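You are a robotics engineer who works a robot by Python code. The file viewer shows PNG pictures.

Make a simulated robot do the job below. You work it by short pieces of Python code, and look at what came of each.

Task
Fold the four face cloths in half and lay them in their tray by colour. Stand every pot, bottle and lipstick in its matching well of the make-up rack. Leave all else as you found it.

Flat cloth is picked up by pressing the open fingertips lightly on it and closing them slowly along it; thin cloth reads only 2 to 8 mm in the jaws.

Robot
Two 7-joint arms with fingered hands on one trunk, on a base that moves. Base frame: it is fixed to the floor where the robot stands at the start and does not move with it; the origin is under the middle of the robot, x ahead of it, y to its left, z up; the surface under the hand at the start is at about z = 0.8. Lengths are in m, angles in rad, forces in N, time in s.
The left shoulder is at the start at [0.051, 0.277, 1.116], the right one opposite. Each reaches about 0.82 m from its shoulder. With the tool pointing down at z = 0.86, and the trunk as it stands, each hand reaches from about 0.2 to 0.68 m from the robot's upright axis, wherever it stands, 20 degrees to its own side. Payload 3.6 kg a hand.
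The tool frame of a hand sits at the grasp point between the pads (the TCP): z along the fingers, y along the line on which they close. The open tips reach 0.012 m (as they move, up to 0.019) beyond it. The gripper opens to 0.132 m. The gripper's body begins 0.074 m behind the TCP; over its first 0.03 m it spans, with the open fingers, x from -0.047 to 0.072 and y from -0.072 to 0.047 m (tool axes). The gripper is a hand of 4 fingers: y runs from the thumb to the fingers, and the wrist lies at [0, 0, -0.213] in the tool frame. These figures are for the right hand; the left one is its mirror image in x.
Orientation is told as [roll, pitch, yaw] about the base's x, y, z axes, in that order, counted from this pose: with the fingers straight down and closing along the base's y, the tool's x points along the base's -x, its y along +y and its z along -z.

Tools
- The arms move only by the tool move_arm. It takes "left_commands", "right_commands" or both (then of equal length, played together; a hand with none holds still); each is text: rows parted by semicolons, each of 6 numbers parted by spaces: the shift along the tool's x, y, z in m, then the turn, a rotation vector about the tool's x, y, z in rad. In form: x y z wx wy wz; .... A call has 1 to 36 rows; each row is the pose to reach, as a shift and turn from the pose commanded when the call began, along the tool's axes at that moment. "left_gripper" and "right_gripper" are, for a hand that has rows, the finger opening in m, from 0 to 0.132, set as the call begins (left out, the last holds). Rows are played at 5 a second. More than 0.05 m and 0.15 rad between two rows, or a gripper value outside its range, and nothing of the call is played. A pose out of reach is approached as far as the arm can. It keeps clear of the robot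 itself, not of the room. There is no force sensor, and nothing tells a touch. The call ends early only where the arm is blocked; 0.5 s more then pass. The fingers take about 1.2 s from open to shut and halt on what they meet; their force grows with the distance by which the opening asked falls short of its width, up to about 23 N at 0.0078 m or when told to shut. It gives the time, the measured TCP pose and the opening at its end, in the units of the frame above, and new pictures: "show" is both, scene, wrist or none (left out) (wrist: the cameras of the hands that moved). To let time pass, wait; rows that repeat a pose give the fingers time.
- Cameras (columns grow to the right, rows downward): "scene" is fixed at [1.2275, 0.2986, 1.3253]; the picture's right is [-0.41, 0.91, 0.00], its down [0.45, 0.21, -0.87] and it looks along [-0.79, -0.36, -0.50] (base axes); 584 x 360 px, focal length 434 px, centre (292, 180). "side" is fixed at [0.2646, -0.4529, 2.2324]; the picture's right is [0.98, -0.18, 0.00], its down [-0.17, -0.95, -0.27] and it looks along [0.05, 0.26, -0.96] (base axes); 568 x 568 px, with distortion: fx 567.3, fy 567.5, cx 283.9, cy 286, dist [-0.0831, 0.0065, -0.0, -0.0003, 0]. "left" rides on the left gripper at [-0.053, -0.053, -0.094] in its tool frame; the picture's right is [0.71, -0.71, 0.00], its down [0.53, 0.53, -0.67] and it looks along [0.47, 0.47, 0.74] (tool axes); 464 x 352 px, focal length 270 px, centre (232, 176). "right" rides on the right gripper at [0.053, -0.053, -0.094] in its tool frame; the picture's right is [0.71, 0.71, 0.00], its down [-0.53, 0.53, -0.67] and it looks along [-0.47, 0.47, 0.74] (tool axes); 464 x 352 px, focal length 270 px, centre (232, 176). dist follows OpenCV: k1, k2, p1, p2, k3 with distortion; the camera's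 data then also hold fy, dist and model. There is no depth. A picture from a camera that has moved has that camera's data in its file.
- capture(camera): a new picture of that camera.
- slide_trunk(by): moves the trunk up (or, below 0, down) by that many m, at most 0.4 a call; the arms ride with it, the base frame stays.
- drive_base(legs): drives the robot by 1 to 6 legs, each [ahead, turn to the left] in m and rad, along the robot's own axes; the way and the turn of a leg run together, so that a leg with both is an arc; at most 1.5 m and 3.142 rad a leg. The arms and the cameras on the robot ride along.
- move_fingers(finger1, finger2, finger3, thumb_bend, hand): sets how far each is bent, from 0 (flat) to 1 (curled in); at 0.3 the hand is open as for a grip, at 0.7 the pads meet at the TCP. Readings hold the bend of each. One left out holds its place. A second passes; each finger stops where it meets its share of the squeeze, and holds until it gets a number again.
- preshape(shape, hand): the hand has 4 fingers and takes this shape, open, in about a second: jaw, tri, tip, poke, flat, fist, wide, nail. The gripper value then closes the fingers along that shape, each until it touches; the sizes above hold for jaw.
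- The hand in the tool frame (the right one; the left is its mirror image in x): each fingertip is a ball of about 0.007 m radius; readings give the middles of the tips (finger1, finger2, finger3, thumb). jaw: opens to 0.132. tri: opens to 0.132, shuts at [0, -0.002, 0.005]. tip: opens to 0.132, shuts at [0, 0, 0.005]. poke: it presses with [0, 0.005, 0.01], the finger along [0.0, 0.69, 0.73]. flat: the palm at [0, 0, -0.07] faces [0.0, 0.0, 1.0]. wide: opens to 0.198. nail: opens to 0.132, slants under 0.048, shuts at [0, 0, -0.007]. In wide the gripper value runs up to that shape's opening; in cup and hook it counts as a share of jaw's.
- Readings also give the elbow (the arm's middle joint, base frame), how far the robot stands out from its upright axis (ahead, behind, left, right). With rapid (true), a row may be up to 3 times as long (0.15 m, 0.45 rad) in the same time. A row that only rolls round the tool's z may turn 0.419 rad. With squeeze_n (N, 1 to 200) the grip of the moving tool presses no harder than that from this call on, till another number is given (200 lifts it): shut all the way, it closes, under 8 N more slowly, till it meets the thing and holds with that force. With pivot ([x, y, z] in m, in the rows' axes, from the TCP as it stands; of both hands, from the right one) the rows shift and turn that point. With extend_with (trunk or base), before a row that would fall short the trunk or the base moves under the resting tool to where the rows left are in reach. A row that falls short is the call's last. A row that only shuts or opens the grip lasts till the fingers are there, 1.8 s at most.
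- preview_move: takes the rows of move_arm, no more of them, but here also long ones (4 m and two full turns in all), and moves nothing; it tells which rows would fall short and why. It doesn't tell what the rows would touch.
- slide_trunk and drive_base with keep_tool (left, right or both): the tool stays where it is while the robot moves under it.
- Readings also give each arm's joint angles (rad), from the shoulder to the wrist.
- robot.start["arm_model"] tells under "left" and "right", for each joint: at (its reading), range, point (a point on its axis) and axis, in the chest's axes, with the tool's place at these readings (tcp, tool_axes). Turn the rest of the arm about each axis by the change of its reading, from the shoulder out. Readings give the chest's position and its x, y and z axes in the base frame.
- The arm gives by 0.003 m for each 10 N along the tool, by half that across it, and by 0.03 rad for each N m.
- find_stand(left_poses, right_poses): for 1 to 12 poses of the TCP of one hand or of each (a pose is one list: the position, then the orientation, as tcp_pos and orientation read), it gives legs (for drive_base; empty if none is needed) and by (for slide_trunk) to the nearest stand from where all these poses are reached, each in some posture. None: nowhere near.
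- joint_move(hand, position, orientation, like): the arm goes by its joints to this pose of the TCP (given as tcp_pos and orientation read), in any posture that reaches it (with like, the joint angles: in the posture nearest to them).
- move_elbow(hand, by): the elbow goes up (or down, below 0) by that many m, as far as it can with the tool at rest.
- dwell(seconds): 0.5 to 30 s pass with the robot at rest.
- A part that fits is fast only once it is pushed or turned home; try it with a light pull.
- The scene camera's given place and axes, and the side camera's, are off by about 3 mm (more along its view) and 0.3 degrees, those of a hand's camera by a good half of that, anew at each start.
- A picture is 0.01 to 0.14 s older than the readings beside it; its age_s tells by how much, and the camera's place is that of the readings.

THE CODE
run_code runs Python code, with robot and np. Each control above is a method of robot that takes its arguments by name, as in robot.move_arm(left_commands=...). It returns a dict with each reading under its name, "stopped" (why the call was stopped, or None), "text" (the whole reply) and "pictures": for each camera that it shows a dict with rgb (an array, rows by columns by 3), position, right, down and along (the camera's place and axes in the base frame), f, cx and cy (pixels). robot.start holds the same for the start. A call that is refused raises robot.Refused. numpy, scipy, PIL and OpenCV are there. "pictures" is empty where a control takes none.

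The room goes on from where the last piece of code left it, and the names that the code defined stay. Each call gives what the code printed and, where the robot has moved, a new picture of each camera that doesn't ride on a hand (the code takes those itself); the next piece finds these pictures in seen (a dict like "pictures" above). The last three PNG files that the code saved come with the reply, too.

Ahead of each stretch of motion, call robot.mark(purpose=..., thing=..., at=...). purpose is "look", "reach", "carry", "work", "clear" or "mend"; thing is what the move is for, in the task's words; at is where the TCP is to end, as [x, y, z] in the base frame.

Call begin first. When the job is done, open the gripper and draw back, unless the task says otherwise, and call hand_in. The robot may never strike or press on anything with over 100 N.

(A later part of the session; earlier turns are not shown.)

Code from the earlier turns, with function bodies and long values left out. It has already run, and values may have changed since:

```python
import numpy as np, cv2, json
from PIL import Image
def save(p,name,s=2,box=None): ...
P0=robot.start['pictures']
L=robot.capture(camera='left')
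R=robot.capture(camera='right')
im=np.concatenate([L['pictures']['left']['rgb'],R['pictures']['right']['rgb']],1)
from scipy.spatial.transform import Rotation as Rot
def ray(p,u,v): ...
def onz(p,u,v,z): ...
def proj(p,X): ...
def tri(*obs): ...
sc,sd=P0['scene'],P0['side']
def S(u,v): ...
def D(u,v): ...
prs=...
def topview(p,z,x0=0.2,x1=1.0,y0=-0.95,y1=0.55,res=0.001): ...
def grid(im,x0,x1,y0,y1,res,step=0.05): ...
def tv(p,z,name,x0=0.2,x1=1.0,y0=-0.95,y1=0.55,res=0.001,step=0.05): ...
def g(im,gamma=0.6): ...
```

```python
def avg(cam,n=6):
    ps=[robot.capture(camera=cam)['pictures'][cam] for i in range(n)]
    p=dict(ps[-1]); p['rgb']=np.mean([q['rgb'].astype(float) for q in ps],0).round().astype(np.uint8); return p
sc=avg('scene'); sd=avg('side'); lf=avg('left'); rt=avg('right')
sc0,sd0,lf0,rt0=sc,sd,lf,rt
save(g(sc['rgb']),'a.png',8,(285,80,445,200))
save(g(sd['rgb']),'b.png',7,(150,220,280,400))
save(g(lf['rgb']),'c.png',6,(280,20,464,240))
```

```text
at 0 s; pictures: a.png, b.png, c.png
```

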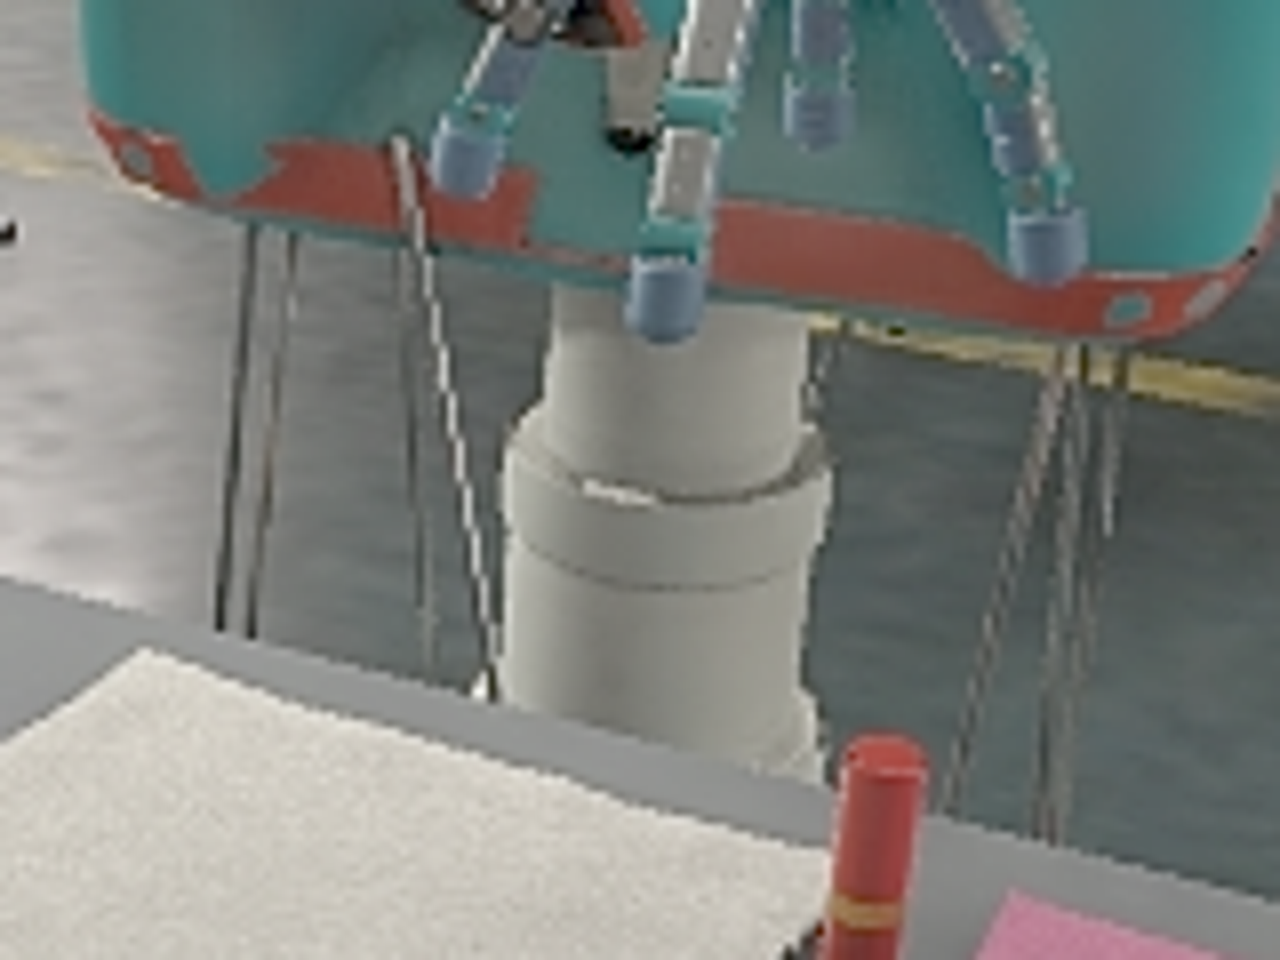

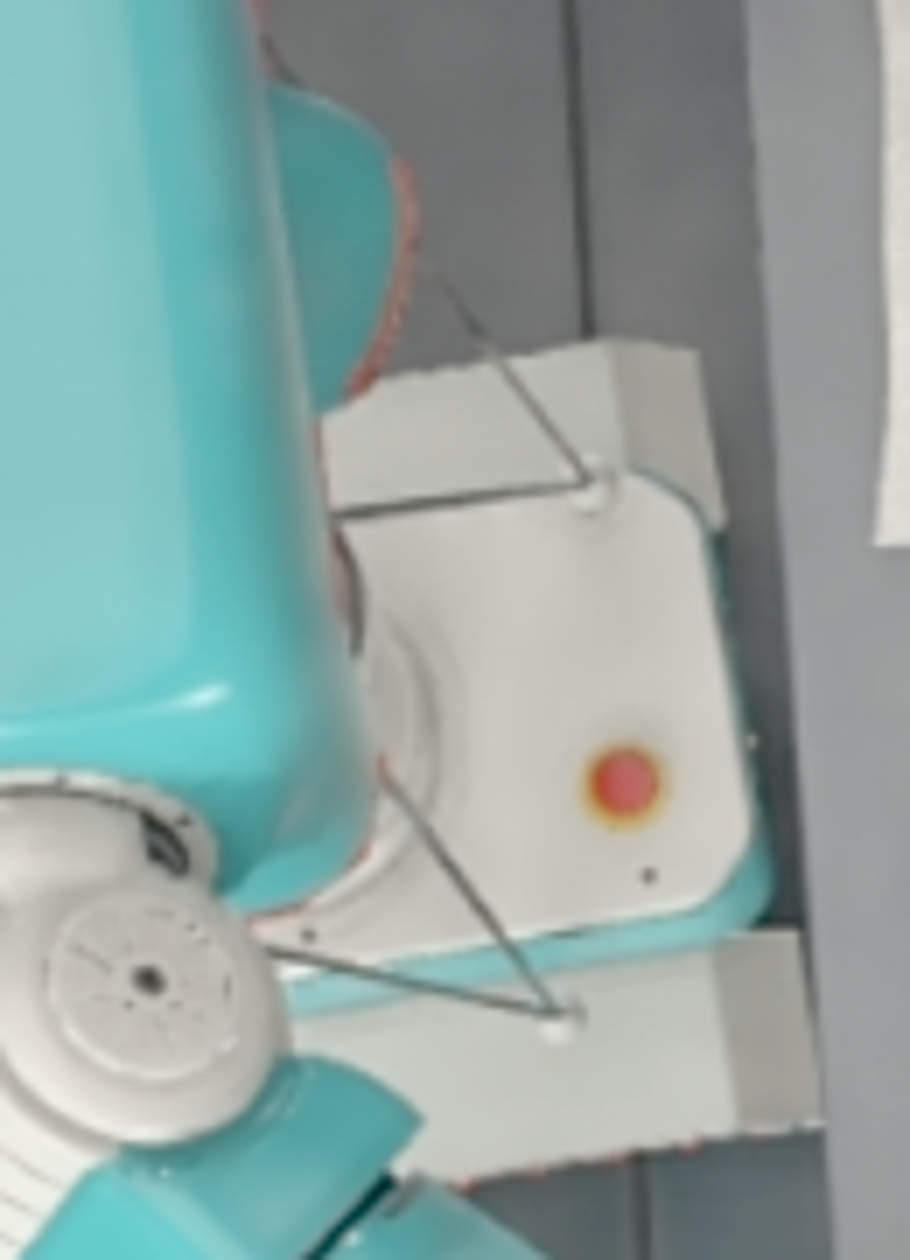

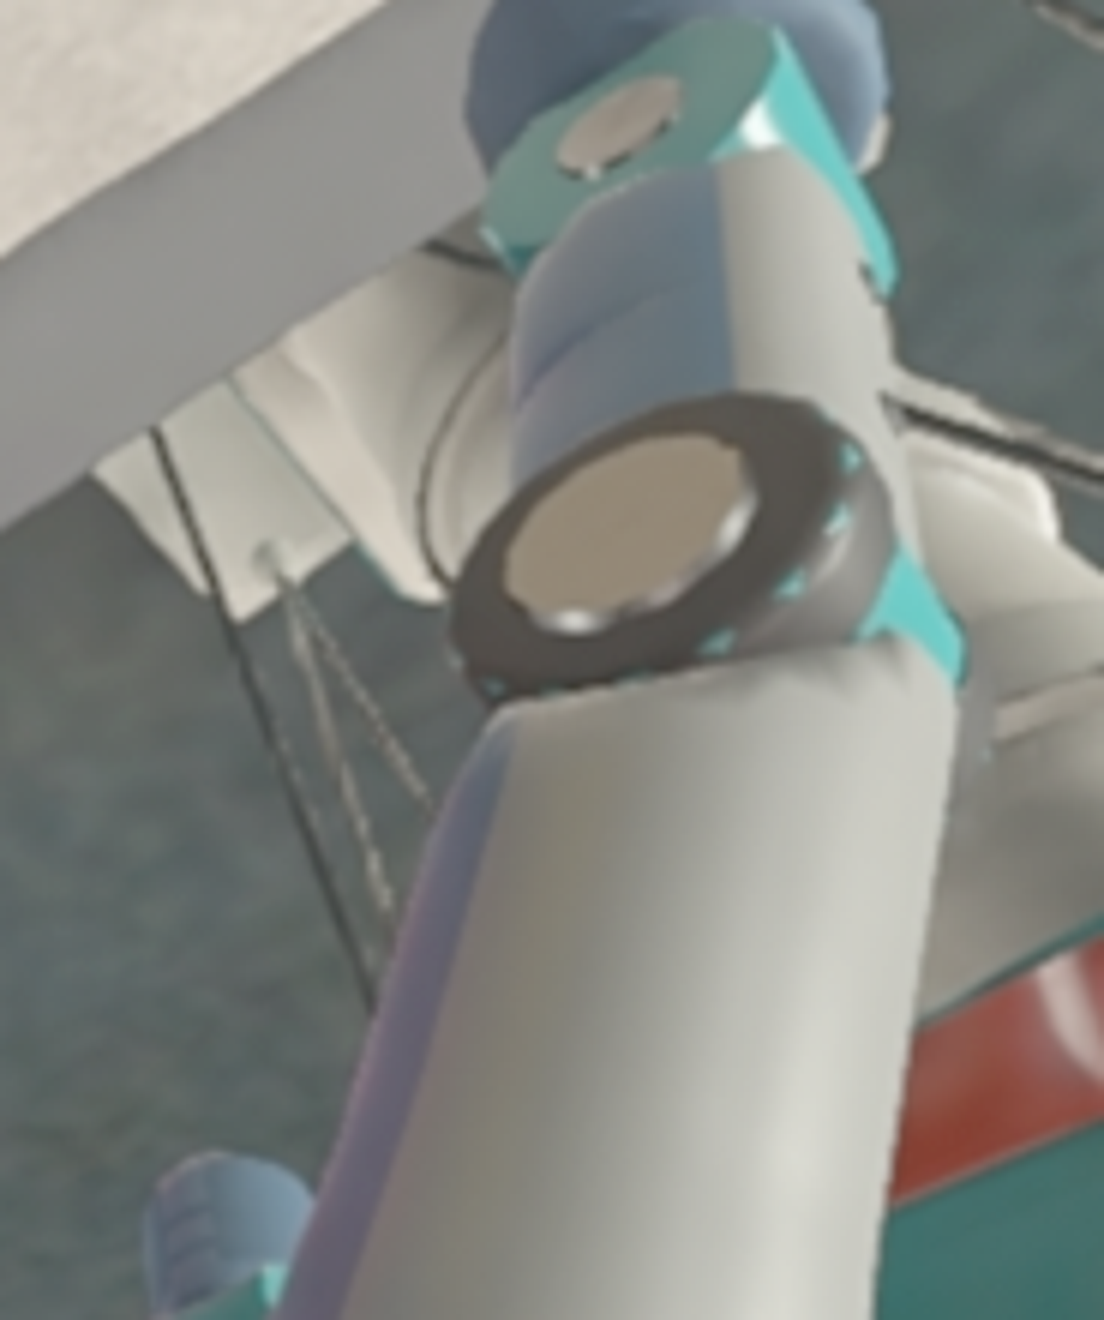

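```python
def onx(p,u,v,x,ax=0):
    o,d=ray(p,u,v); return o+d*(x-o[ax])/d[ax]
A=lambda u,v:(285+u/8,80+v/8); B=lambda u,v:(150+u/7,220+v/7)
for z in (0.1,0.15,0.2): print('anchors',onz(sd,*B(588,487),z),onz(sd,*B(556,1018),z))
print('front-right stay top',tri((sc,*A(400,140)),(sd,*B(380,765))))
for x in (0.06,0.08,0.1,0.12): print(x,'chest bottom',onx(sc,*A(215,207),x),onx(sc,*A(1130,340),x),'stay',onx(sc,*A(490,660),x))
print('column',onx(sc,*A(505,470),0),onx(sc,*A(828,470),0))
print('belly',tri((sc,*A(590,25)),(sd,*B(412,220))))
AM=robot.start['arm_model']
ch0=np.array(robot.start['chest position']); chR0=np.array(robot.start['chest axes']).T
print(chR0@np.array(AM['left']['tcp'])+ch0, chR0.T@np.array(AM['left']['tcp'])+ch0, robot.start['left_tcp_pos'])
def fk(h,q,full=False):
    m=AM[h]; R=np.eye(3); t=np.zeros(3); ps=[];axs=[]
    for i in range(7):
        p=np.array(m['point'][i]);a=np.array(m['axis'][i]);a=a/np.linalg.norm(a)
        ps.append(R@p+t);axs.append(R@a)
        th=q[i]-m['at'][i];K=np.array([[0,-a[2],a[1]],[a[2],0,-a[0]],[-a[1],a[0],0]])
        Ri=np.eye(3)+np.sin(th)*K+(1-np.cos(th))*K@K
        t=t+R@(p-Ri@p);R=R@Ri
    P=R@np.array(m['tcp'])+t; Rt=R@np.array(m['tool_axes']).T
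    return (P,Rt,np.array(ps),np.array(axs)) if full else (P,Rt)
for q4 in (0.035,0.2,0.4,0.6,0.8):
    q=np.array(AM['left']['at']);q[3]=q4
    P,Rt,ps,axs=fk('left',q,True); print(q4,np.linalg.norm(ps[5]-ps[1]),np.linalg.norm(P-0.213*Rt[:,2]-ps[1]))
```

```text
anchors [0.1776 0.1507 0.1   ] [ 0.1139 -0.1383  0.1   ]
anchors [0.1797 0.1366 0.15  ] [ 0.1174 -0.1456  0.15  ]
anchors [0.1817 0.1224 0.2   ] [ 0.121 -0.153  0.2  ]
front-right stay top (array([ 0.1077, -0.121 ,  0.9021]), [0.04194866720191127, 0.04194866720191121])
0.06 chest bottom [ 0.06   -0.1665  0.8637] [0.06   0.173  0.8674] stay [ 0.06   -0.0463  0.696 ]
0.08 chest bottom [ 0.08   -0.1585  0.8716] [0.08   0.1751 0.8752] stay [ 0.08   -0.0404  0.7067]
0.1 chest bottom [ 0.1    -0.1505  0.8795] [0.1    0.1773 0.8831] stay [ 0.1    -0.0345  0.7175]
0.12 chest bottom [ 0.12   -0.1426  0.8874] [0.12   0.1794 0.8909] stay [ 0.12   -0.0286  0.7283]
column [ 0.     -0.0633  0.7492] [0.     0.0641 0.7732]
belly (array([0.17  , 0.0027, 0.9867]), [0.0018356597963570605, 0.0018356597963570822])
[0.4026 0.1128 1.024 ] [0.4082 0.1128 1.0637] [0.4038, 0.1134, 1.0213]
0.035 0.600951047751065 0.6009794407741028
0.2 0.602855835897418 0.6028847981660912
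0.4 0.5996762857225237 0.5997056522379718
0.6 0.5905146156946084 0.5905440692247259
0.8 0.5754628254311394 0.5754920467132953
at 0 s; pictures: none, as the robot has not moved
```

```python
TA=np.radians(-5.7); nU=np.array([np.cos(TA),np.sin(TA),0]); nV=np.array([-np.sin(TA),np.cos(TA),0]); U0=0.281
ez=np.array([0,0,1.]); RT=np.stack([nU,nV,ez],1)
def W(u,v,z=0.): return (np.asarray(u)[...,None]+U0)*nU+np.asarray(v)[...,None]*nV+np.asarray(z)[...,None]*ez
def T(p): p=np.asarray(p); return np.stack([p@nU-U0,p@nV,p[...,2]],-1)
def tview(p,z,u0,u1,v0,v1,res):
    us=np.arange(u1,u0,-res); vs=np.arange(v1,v0,-res)
    Uu,Vv=np.meshgrid(us,vs,indexing='ij'); X=W(Uu,Vv,np.full_like(Uu,z))
    uv=proj(p,X).astype(np.float32)-0.5
    behind=((X-np.array(p['position']))@np.array(p['along']))<0.02
    uv[behind]=-10
    return cv2.remap(p['rgb'],uv[...,0],uv[...,1],cv2.INTER_CUBIC)
def tg(p,z,u0,u1,v0,v1,res,step=0.05): return grid(tview(p,z,u0,u1,v0,v1,res),u0,u1,v0,v1,res,step)
box=(-0.02,0.40,-0.25,0.30,0.0006)
ims=[tg(p,0.805,*box) for p in (sd,sc,lf,rt)]
Image.fromarray(np.concatenate([np.concatenate(ims[:2],1),np.concatenate(ims[2:],1)],0)).save('a.png')
Image.fromarray(tg(sd,0.805,-0.05,0.75,-0.9,0.6,0.0008)).save('b.png')
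```

```text
at 0 s; pictures: a.png, b.png
```

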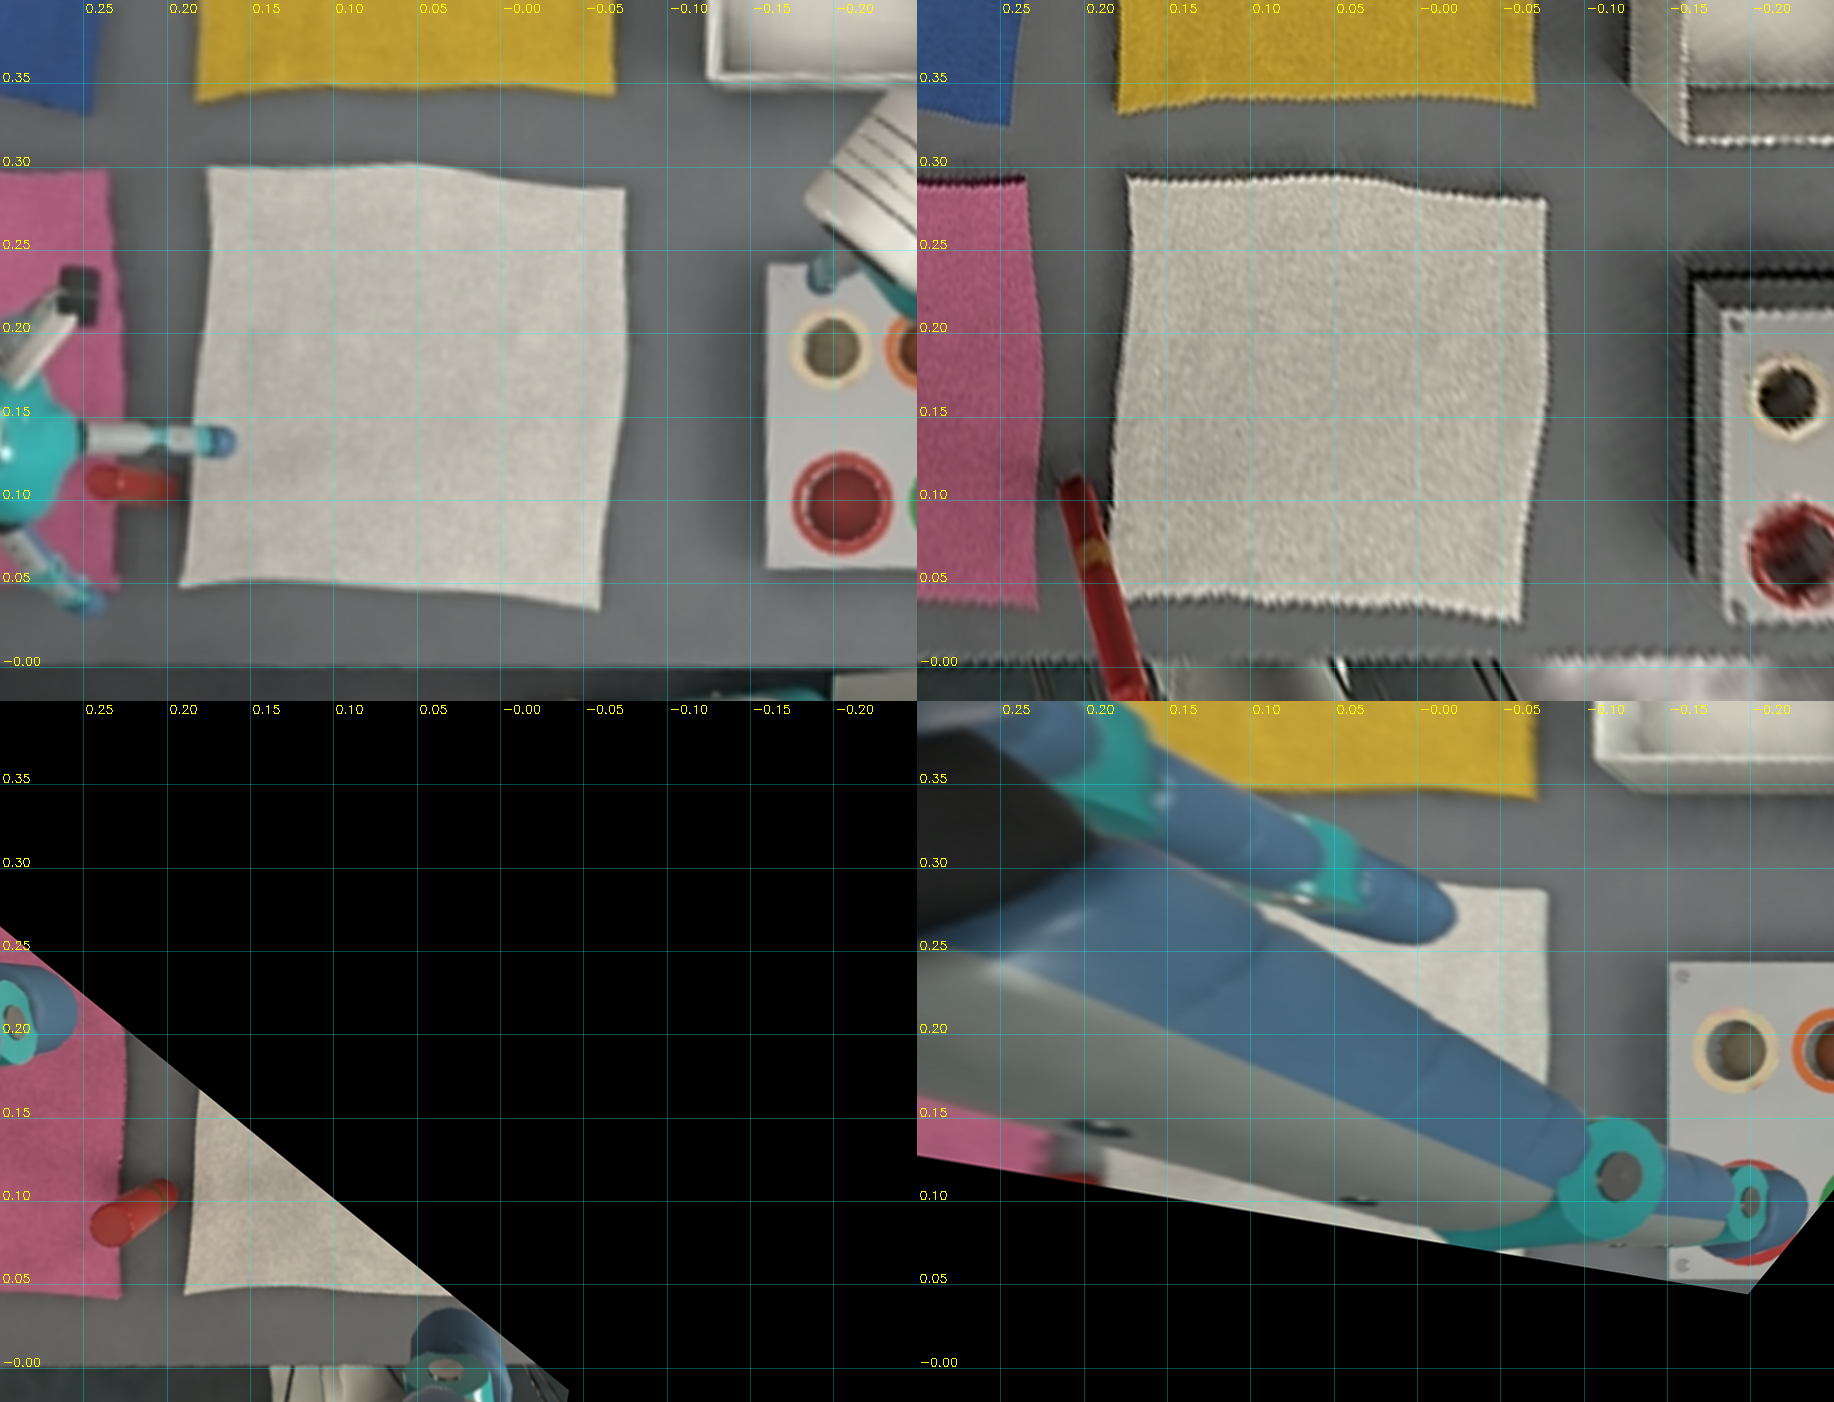

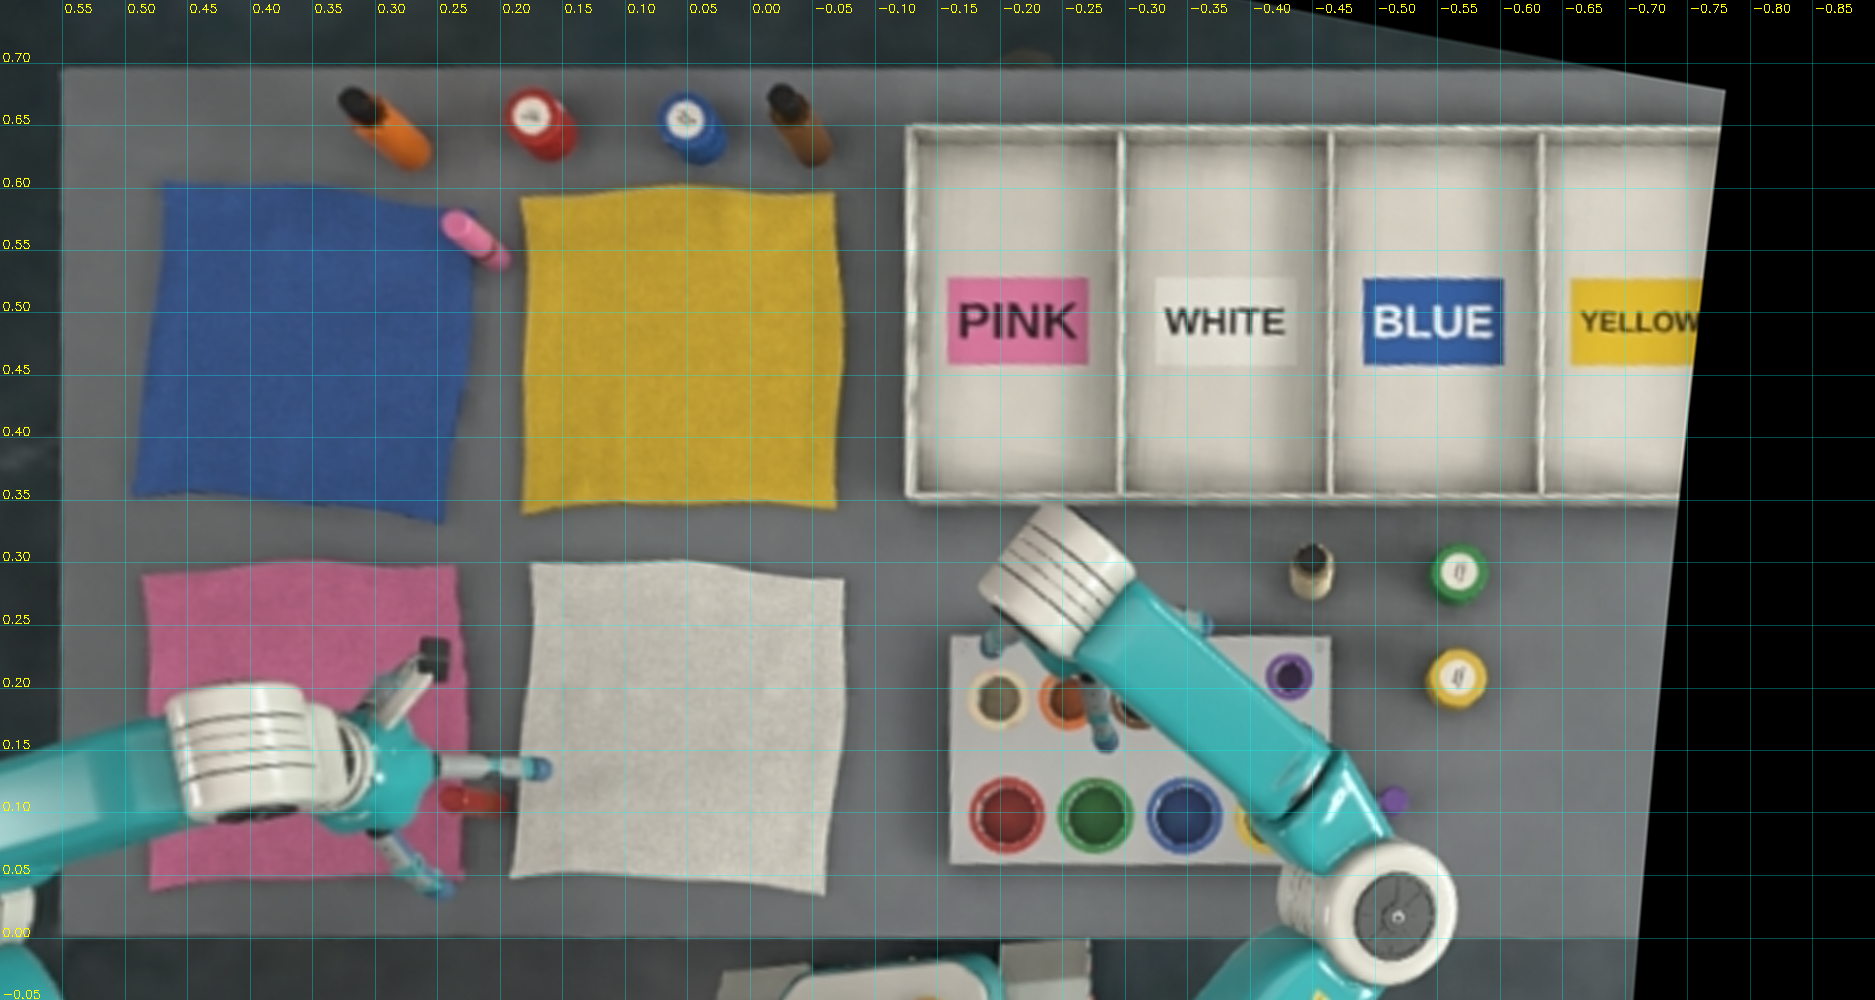

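```python
R0=np.diag([-1.,1,-1])
def Rof(o): return Rot.from_euler('xyz',o).as_matrix()@R0
def oof(R): return Rot.from_matrix(R@R0.T).as_euler('xyz')
def rv(a,deg): return Rot.from_rotvec(np.asarray(a,float)*np.radians(deg)).as_matrix()
ST={'r':robot.start}; CMD={}
def meas(h,r=None):
    r=r or ST['r']; return np.array(r[h+'_tcp_pos']),Rof(r[h+'_orientation'])
def sync():
    for h in ('left','right'): CMD[h]=meas(h)
sync()
def Rtool(yaw=0,lu=0,lv=0):
    # yaw about vertical (deg, table frame); lu: wrist leans to +u, lv: wrist leans to +v
    return rv(nU,-lv)@rv(nV,lu)@rv(ez,yaw+np.degrees(TA))@R0
from scipy.interpolate import CubicSpline, PchipInterpolator
from scipy.spatial.transform import Slerp
def dense(start,wps,n=200):
    ps=np.array([start[0]]+[w[0] for w in wps]); Rs=[start[1]]+[w[1] for w in wps]
    s=np.linspace(0,len(wps),n*len(wps)+1)
    P=PchipInterpolator(np.arange(len(ps)),ps)(s) if len(wps)>1 else ps[0]+s[:,None]*(ps[1]-ps[0])
    Rr=Slerp(np.arange(len(ps)),Rot.from_matrix(Rs))(s)
    return P,Rr
def plan(wp,step=0.04,rstep=0.13,ease=True):
    Dn={h:dense(CMD[h],w) for h,w in wp.items()}
    c=np.max([np.maximum(np.linalg.norm(np.diff(P,axis=0),axis=1)/step,(Rr[:-1].inv()*Rr[1:]).magnitude()/rstep) for P,Rr in Dn.values()],0)
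    s=np.concatenate([[0],np.cumsum(c)]); L=s[-1]; n=max(1,int(np.ceil(L)))
    if ease and n>=3:
        w=np.ones(n+1); w[0]=0.55; w[-1]=0.45
    else: w=np.ones(n)
    tt=np.cumsum(w)/w.sum()*L
    idx=np.minimum(np.searchsorted(s,tt-1e-9),len(s)-1); idx[-1]=len(s)-1
    return {h:[(P[i],Rr[int(i)].as_matrix()) for i in idx] for h,(P,Rr) in Dn.items()}
def rows(h,poses):
    p0,Rc=CMD[h]
    return '; '.join(' '.join('%.5f'%x for x in np.concatenate([Rc.T@(p-p0),Rot.from_matrix(Rc.T@R).as_rotvec()])) for p,R in poses)
def rep(r=None,hs=('left','right')):
    r=r or ST['r']
    for h in hs:
        p,R=meas(h,r); print(h,'uvz',T(p),'err mm',(T(p)-T(CMD[h][0]))*1000,'rot %.3f'%Rot.from_matrix(R.T@CMD[h][1]).magnitude(),'open',r[h+'_opening'],'q',np.round(r[h+'_joint angles'],2),'elb',T(np.array(r[h+'_elbow'])).round(2))
    print('t',r['time_s'],'stopped',r['stopped'])
def play(ps,grip=None,show=None,quiet=False,**kw):
    a={h+'_commands':rows(h,p) for h,p in ps.items()}
    for h,o in (grip or {}).items(): a[h+'_gripper']=o
    if show: a['show']=show
    r=robot.move_arm(**a,**kw); ST['r']=r
    for h,p in ps.items(): CMD[h]=p[-1]
    if r['stopped']:
        print(r['text']); rep(r,ps.keys())
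        for h in ps: CMD[h]=meas(h)
        raise RuntimeError('stopped')
    if not quiet: rep(r,ps.keys())
    return r
def prev(ps): 
    r=robot.preview_move(**{h+'_commands':rows(h,p) for h,p in ps.items()}); print(r['text']); return r
def tips(h,r=None):
    r=r or ST['r']; p,R=meas(h,r); return T(p+np.array(r[h+'_fingertips'])@R.T)
YL,YR=-45,45
print(T(W(0.2,0,0.9)+Rtool(YL)@np.array([-.053,-.053,-.094])),T(W(0.2,0,0.9)+Rtool(YR)@np.array([.053,-.053,-.094])))
RL,RR=Rtool(YL-3.8,-15),Rtool(YR-3.8,-15)
wp={'left':[(W(0.27,0.10,0.97),Rtool(YL*0.7,-12)),(W(0.275,0.047,0.86),RL)],'right':[(W(0.12,-0.08,0.97),Rtool(YR*0.7,-12)),(W(0.095,0.059,0.86),RR)]}
ps=plan(wp); print(len(ps['left'])); r=prev(ps); print({k:v for k,v in r.items() if k!='text'})
```

```text
[ 0.2   -0.075  0.994] [ 0.2   -0.075  0.994]
12
every row is in reach
left fingertips at the last pose, as now bent (base frame): [[0.599, -0.068, 0.869], [0.616, 0.034, 0.871], [0.517, 0.05, 0.844], [0.501, -0.052, 0.842]]
right fingertips at the last pose, as now bent (base frame): [[0.322, -0.02, 0.843], [0.338, 0.08, 0.845], [0.435, 0.064, 0.871], [0.42, -0.038, 0.869]]
{'stopped': None, 'every row is in reach': '', 'left fingertips at the last pose, as now bent (base frame)': [[0.599, -0.068, 0.869], [0.616, 0.034, 0.871], [0.517, 0.05, 0.844], [0.501, -0.052, 0.842]], 'right fingertips at the last pose, as now bent (base frame)': [[0.322, -0.02, 0.843], [0.338, 0.08, 0.845], [0.435, 0.064, 0.871], [0.42, -0.038, 0.869]], 'pictures': {}}
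at 0 s; pictures: scene, side
```

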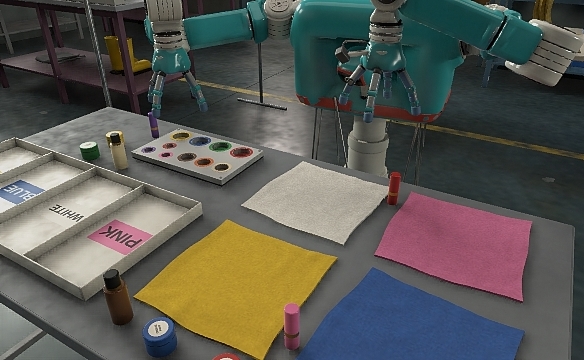

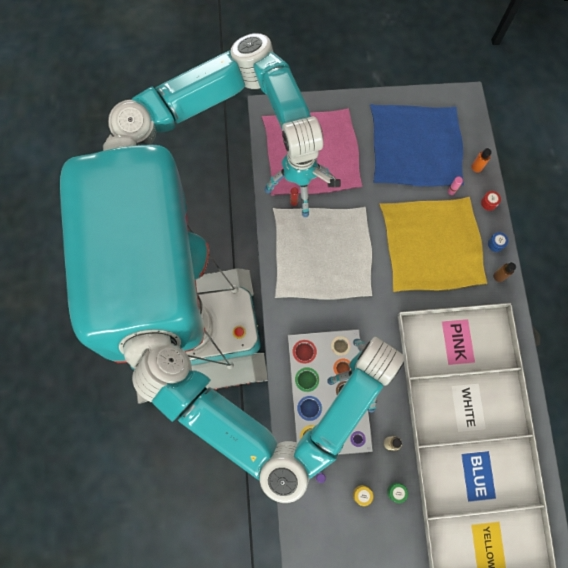

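```python
def Rt(yaw=0,lu=0,lv=0,ang=0): return rv(ez,ang)@Rtool(yaw,lu,lv)
def chest(st,dz=0):
    u,v,hd=st; Rz=rv(ez,hd+np.degrees(TA)); Rc=Rz@rv([0,1,0],np.degrees(0.0503))
    return W(u,v,0.)+Rz@np.array([0.0100,0,1.097+dz]),Rc
def stand(r=None):
    r=r or ST['r']; x,y,h=r['robot x, y, heading']; t=T(np.array([x,y,0])); return np.array([t[0],t[1],np.degrees(h-TA)])
def ik(h,p,R,st,q0=None,dz=0,it=60):
    c,Rc=chest(st,dz); p=Rc.T@(p-c); R=Rc.T@R
    rg=np.array(AM[h]['range']); lo,hi=rg[:,0]+0.03,rg[:,1]-0.03; lo[3]=0.25
    q=np.array(AM[h]['at'] if q0 is None else q0,float)
    for i in range(it):
        P,Rq,pp,ax=fk(h,q,True)
        e=np.concatenate([p-P,0.3*Rot.from_matrix(R@Rq.T).as_rotvec()])
        if np.linalg.norm(e)<3e-4: break
        J=np.concatenate([np.cross(ax,P-pp).T,0.3*ax.T])
        act=np.ones(7)
        for k in range(2):
            Ja=J*act; dq=Ja.T@np.linalg.solve(Ja@Ja.T+1e-4*np.eye(6),e)
            act=np.where(((q<=lo+1e-6)&(dq<0))|((q>=hi-1e-6)&(dq>0)),0,act)
        q=np.clip(q+dq*min(1,0.3/np.abs(dq).max()),lo,hi)
    return q,np.linalg.norm(e),T(c+Rc@pp[3])
def wd(h,p,R,st,dz=0):
    c,Rc=chest(st,dz); return np.linalg.norm(p-0.213*R[:,2]-(c+Rc@np.array(AM[h]['point'][1])))
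print(stand())
VC={'pink':-0.215,'white':-0.381,'blue':-0.547,'yellow':-0.713}
def lay_poses(vc,lu=-18):
    return [(vc-0.03,1.04,lu-5,10),(vc-0.07,0.94,lu,15),(vc-0.02,0.87,lu,25),(vc+0.04,0.835,lu,35)]
for name,st,lu in [('white',(-0.13,-0.25,-22),-18),('white',(-0.15,-0.25,-22),-22),('yellow',(-0.14,-0.53,-38),-25),('yellow',(-0.14,-0.50,-38),-30)]:
    print(name,st)
    for v,z,l,lv in lay_poses(VC[name],lu):
        out=[]
        for h,u,y in (('left',0.58,YL),('right',0.40,YR)):
            p,R=W(u,v,z),Rt(y,l,lv); q,e,el=ik(h,p,R,st); out.append('%s d=%.3f e=%.4f q6=%.2f q7=%.2f el=%s'%(h,wd(h,p,R,st),e,q[5],q[6],el.round(2)))
        print('  ',z,*out)
```

```text
[-0.2792  0.0018  5.9865]
white (-0.13, -0.25, -22)
   1.04 left d=0.612 e=0.0068 q6=1.34 q7=-1.54 el=[ 0.27 -0.19  1.18] right d=0.545 e=0.0001 q6=-1.69 q7=-1.58 el=[ 0.12 -0.58  1.16]
   0.94 left d=0.628 e=0.0208 q6=1.13 q7=-1.51 el=[ 0.27 -0.2   1.13] right d=0.542 e=0.0000 q6=-1.66 q7=-1.62 el=[ 0.12 -0.59  1.1 ]
   0.87 left d=0.583 e=0.0002 q6=1.06 q7=-1.39 el=[ 0.31 -0.11  1.06] right d=0.569 e=0.0001 q6=-1.61 q7=-1.57 el=[ 0.12 -0.51  1.08]
   0.835 left d=0.550 e=0.0001 q6=0.90 q7=-1.38 el=[ 0.32 -0.01  1.01] right d=0.615 e=0.0130 q6=-1.51 q7=-1.59 el=[ 0.1  -0.41  1.07]
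white (-0.15, -0.25, -22)
   1.04 left d=0.617 e=0.0107 q6=1.26 q7=-1.52 el=[ 0.25 -0.19  1.17] right d=0.549 e=0.0001 q6=-1.62 q7=-1.60 el=[ 0.1  -0.57  1.16]
   0.94 left d=0.633 e=0.0256 q6=1.06 q7=-1.49 el=[ 0.25 -0.2   1.12] right d=0.547 e=0.0001 q6=-1.59 q7=-1.64 el=[ 0.1  -0.59  1.1 ]
   0.87 left d=0.590 e=0.0000 q6=0.99 q7=-1.41 el=[ 0.29 -0.12  1.06] right d=0.574 e=0.0001 q6=-1.54 q7=-1.59 el=[ 0.1  -0.51  1.07]
   0.835 left d=0.557 e=0.0002 q6=0.85 q7=-1.37 el=[ 0.3  -0.02  1.01] right d=0.620 e=0.0162 q6=-1.44 q7=-1.60 el=[ 0.08 -0.41  1.07]
yellow (-0.14, -0.53, -38)
   1.04 left d=0.557 e=0.0001 q6=1.49 q7=-1.09 el=[ 0.36 -0.45  1.15] right d=0.584 e=0.0000 q6=-1.42 q7=-1.89 el=[ 0.04 -0.83  1.16]
   0.94 left d=0.574 e=0.0000 q6=1.28 q7=-1.10 el=[ 0.35 -0.48  1.1 ] right d=0.587 e=0.0000 q6=-1.35 q7=-1.94 el=[ 0.04 -0.83  1.11]
   0.87 left d=0.526 e=0.0001 q6=1.07 q7=-0.93 el=[ 0.37 -0.39  1.05] right d=0.602 e=0.0003 q6=-1.26 q7=-1.89 el=[ 0.04 -0.75  1.08]
   0.835 left d=0.490 e=0.0000 q6=0.83 q7=-0.86 el=[ 0.37 -0.3   1.02] right d=0.634 e=0.0452 q6=-1.28 q7=-1.60 el=[ 0.04 -0.75  1.06]
yellow (-0.14, -0.5, -38)
   1.04 left d=0.566 e=0.0002 q6=1.44 q7=-1.04 el=[ 0.35 -0.45  1.15] right d=0.564 e=0.0001 q6=-1.37 q7=-1.84 el=[ 0.03 -0.84  1.15]
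   0.94 left d=0.585 e=0.0001 q6=1.21 q7=-1.06 el=[ 0.33 -0.48  1.1 ] right d=0.569 e=0.0001 q6=-1.31 q7=-1.89 el=[ 0.03 -0.85  1.1 ]
   0.87 left d=0.535 e=0.0002 q6=1.05 q7=-0.82 el=[ 0.37 -0.39  1.05] right d=0.581 e=0.0000 q6=-1.27 q7=-1.77 el=[ 0.04 -0.78  1.07]
   0.835 left d=0.494 e=0.0000 q6=0.85 q7=-0.69 el=[ 0.37 -0.3   1.01] right d=0.609 e=0.0206 q6=-1.28 q7=-1.69 el=[ 0.04 -0.71  1.07]
at 0 s; pictures: none, as the robot has not moved
```

```python
ang=-3.8
RL,RR=Rt(YL,-15,0,ang),Rt(YR,-15,0,ang)
wp={'left':[(W(0.27,0.10,0.97),Rtool(YL*0.7,-12)),(W(0.277,0.047,0.85),RL)],'right':[(W(0.12,-0.08,0.97),Rtool(YR*0.7,-12)),(W(0.097,0.059,0.85),RR)]}
robot.mark(purpose='reach',thing='white face cloth',at=W(0.277,0.047,0.82).tolist())
r=play(plan(wp),grip={'left':0.076,'right':0.076})
for h in ('left','right'): print(r[h+'_fingertips'],r[h+'_bend']); print(tips(h))
def wrists(name='a.png',n=3):
    global lf,rt
    lf=avg('left',n); rt=avg('right',n); save(np.concatenate([lf['rgb'],rt['rgb']],1),name,2)
wrists()
```

```text
left uvz [0.2761 0.0473 0.8498] err mm [-0.9396  0.2608 -0.2   ] rot 0.004 open 0.0761 q [ 1.55  0.3  -1.36  1.17 -1.83  1.33 -1.32] elb [0.06 0.29 1.09]
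right uvz [0.0942 0.0591 0.8528] err mm [-2.8103  0.0557  2.8   ] rot 0.005 open 0.0758 q [ 1.54  0.32 -1.38  1.83  1.23 -1.59 -0.38] elb [ 0.1  -0.22  1.09]
t 3.5 stopped None
[[-0.0445, 0.0004, 0.0051], [0.0002, 0.0437, 0.0042], [0.0446, -0.0002, 0.0048], [0.0004, -0.0453, 0.0053]] [0.47, 0.47, 0.47, 0.47]
[[0.306  0.0141 0.853 ]
 [0.3088 0.0763 0.8537]
 [0.2487 0.0804 0.837 ]
 [0.2443 0.0175 0.8364]]
[[0.0438, -0.0004, 0.005], [0.0007, 0.0441, 0.0052], [-0.044, -0.0004, 0.0057], [0.0006, -0.0455, 0.0057]] [0.47, 0.47, 0.47, 0.46]
[[0.0639 0.0296 0.8401]
 [0.067  0.0915 0.8394]
 [0.1279 0.0878 0.8554]
 [0.1242 0.0245 0.8557]]
at 4 s; pictures: scene, side, a.png
```

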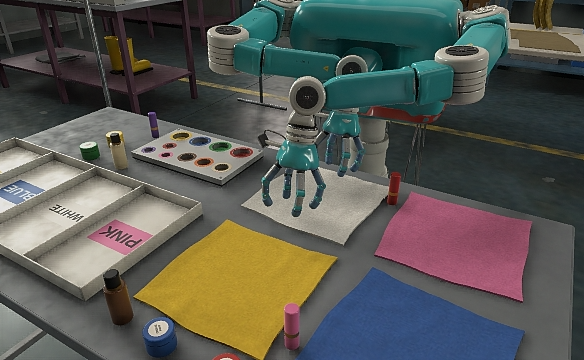

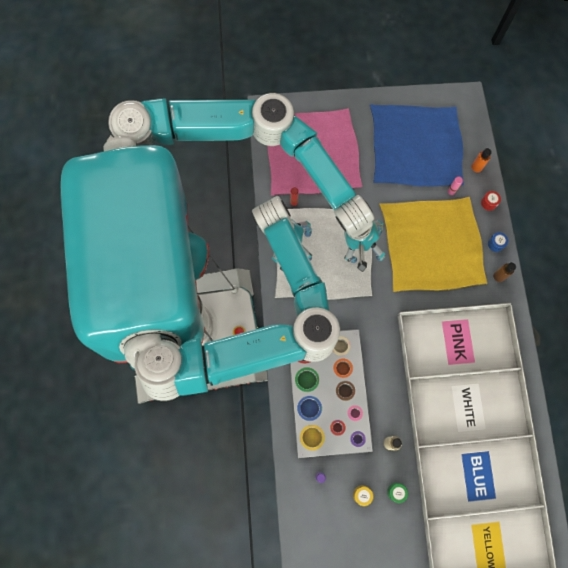

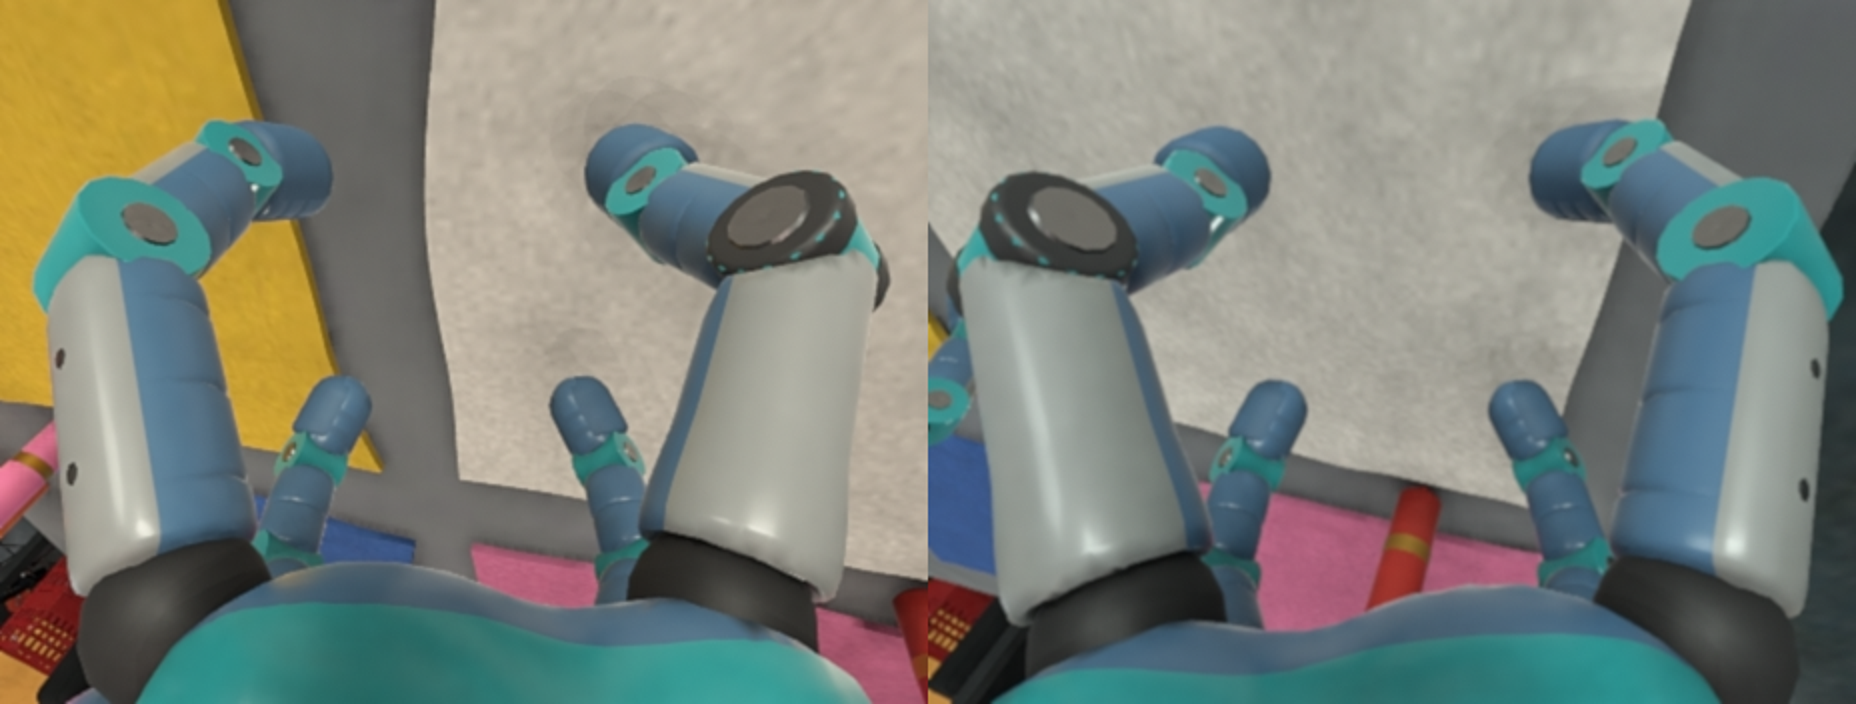

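```python
sync()
sd1=avg('side'); sc1=avg('scene')
print('white far-left',tri((lf,459/2,479/2),(sc0,1031/3,735/3)),tri((lf,459/2,479/2),(sd0,230+407/3,60+441/3)))
print('yellow near-left',tri((lf,383/2,470/2),(sc0,1013/3,772/3)),tri((lf,383/2,470/2),(sd0,230+449/3,60+431/3)))
print('pink far-right',tri((lf,472/2,545/2),(sc0,1124/3,766/3)),tri((lf,472/2,545/2),(sd0,230+396/3,60+380/3)))
print('blue near-right',tri((lf,415/2,541/2),(sc0,1119/3,801/3)),tri((lf,415/2,541/2),(sd0,230+432/3,60+367/3)))
box=(0.0,0.40,-0.05,0.30,0.0005)
ims=[tg(p,0.806,*box,step=0.02) for p in (lf0,lf,rt)]
Image.fromarray(np.concatenate(ims,1)).save('a.png')
save(lf,'b.png',8,(150,190,280,290))
```

```text
white far-left (array([0.5918, 0.116 , 0.806 ]), [0.0013756384861584382, 0.0013756384861583774]) (array([0.5949, 0.1176, 0.8034]), [0.001258559283046087, 0.0012585592830460413])
yellow near-left (array([0.6298, 0.1172, 0.8053]), [0.001339902884209795, 0.0013399028842098271]) (array([0.6356, 0.1222, 0.8002]), [0.0015608792989541859, 0.0015608792989543839])
pink far-right (array([0.5954, 0.1771, 0.8038]), [0.002039601757106041, 0.0020396017571059607]) (array([0.5991, 0.18  , 0.8004]), [0.0012214193641927598, 0.0012214193641928153])
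blue near-right (array([0.6287, 0.1827, 0.8041]), [0.002343014510070214, 0.0023430145100701355]) (array([0.6348, 0.188 , 0.799 ]), [0.001796513374236931, 0.0017965133742368653])
at 4 s; pictures: b.png
```

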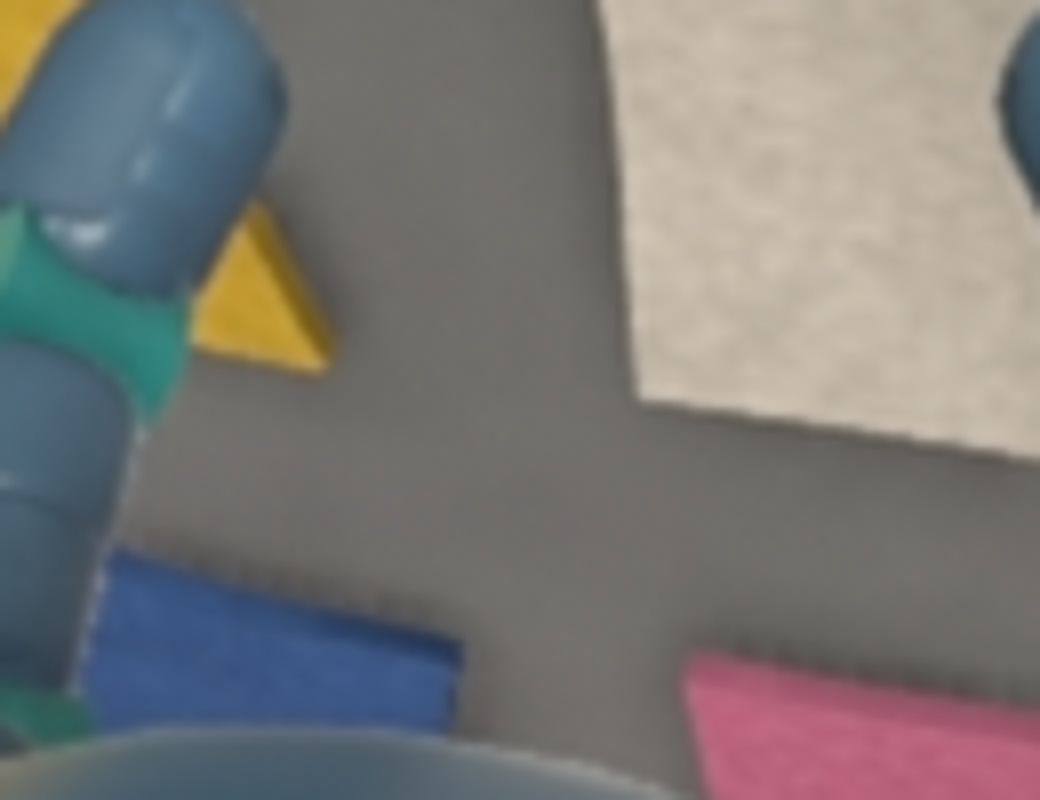

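```python
def tcp_for(M,R,o,ang,lu):
    a=(o/2+0.007)/np.sqrt(2); eu=rv(ez,ang)@rv(nV,lu)@nU
    return M-0.005*R[:,2]+a*eu
MM={'left':(0.254,0.0486),'right':(0.070,0.0608)}; RH={'left':RL,'right':RR}
def pose_at(h,zt,o): return (tcp_for(W(*MM[h],zt),RH[h],o,ang,-15),RH[h])
r=play(plan({h:[pose_at(h,0.8135,0.076)] for h in MM},step=0.012))
for h in MM: print(np.array(r[h+'_fingertips'])[:,2]); print(tips(h))
r=play({h:[pose_at(h,0.8100,0.076)] for h in MM})
for h in MM: print(np.array(r[h+'_fingertips'])[:,2]); print(tips(h))
wrists()
```

```text
left uvz [0.2844 0.0457 0.8291] err mm [ 0.982  -0.9717  2.5348] rot 0.002 open 0.0761 q [ 1.52  0.26 -1.37  1.09 -1.84  1.29 -1.35] elb [0.05 0.28 1.08]
right uvz [0.1    0.0571 0.8264] err mm [ 0.6336 -1.7245 -0.1652] rot 0.008 open 0.0758 q [ 1.5   0.31 -1.42  1.8   1.18 -1.55 -0.39] elb [ 0.11 -0.22  1.07]
t 4.7 stopped None
[0.0051 0.0042 0.0048 0.0053]
[[0.3142 0.0125 0.8323]
 [0.3171 0.0746 0.833 ]
 [0.2571 0.079  0.8164]
 [0.2525 0.016  0.8156]]
[0.005  0.0052 0.0057 0.0057]
[[0.0697 0.0278 0.8137]
 [0.0727 0.0897 0.8135]
 [0.1337 0.0858 0.829 ]
 [0.13   0.0225 0.8288]]
left uvz [0.2822 0.0467 0.8249] err mm [-1.1273  0.0238  1.8348] rot 0.002 open 0.0761 q [ 1.52  0.26 -1.38  1.09 -1.84  1.28 -1.35] elb [0.05 0.28 1.08]
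right uvz [0.0991 0.0584 0.8228] err mm [-0.3015 -0.4109 -0.2652] rot 0.008 open 0.0758 q [ 1.49  0.3  -1.42  1.79  1.18 -1.54 -0.4 ] elb [ 0.1  -0.22  1.07]
t 5.1 stopped None
[0.0051 0.0042 0.0048 0.0053]
[[0.3121 0.0135 0.8281]
 [0.315  0.0756 0.8288]
 [0.255  0.08   0.8122]
 [0.2504 0.017  0.8114]]
[0.0052 0.0052 0.0057 0.0057]
[[0.0677 0.0288 0.8096]
 [0.0717 0.0909 0.8098]
 [0.1327 0.0872 0.8253]
 [0.1291 0.0239 0.8252]]
at 5 s; pictures: scene, side, a.png
```

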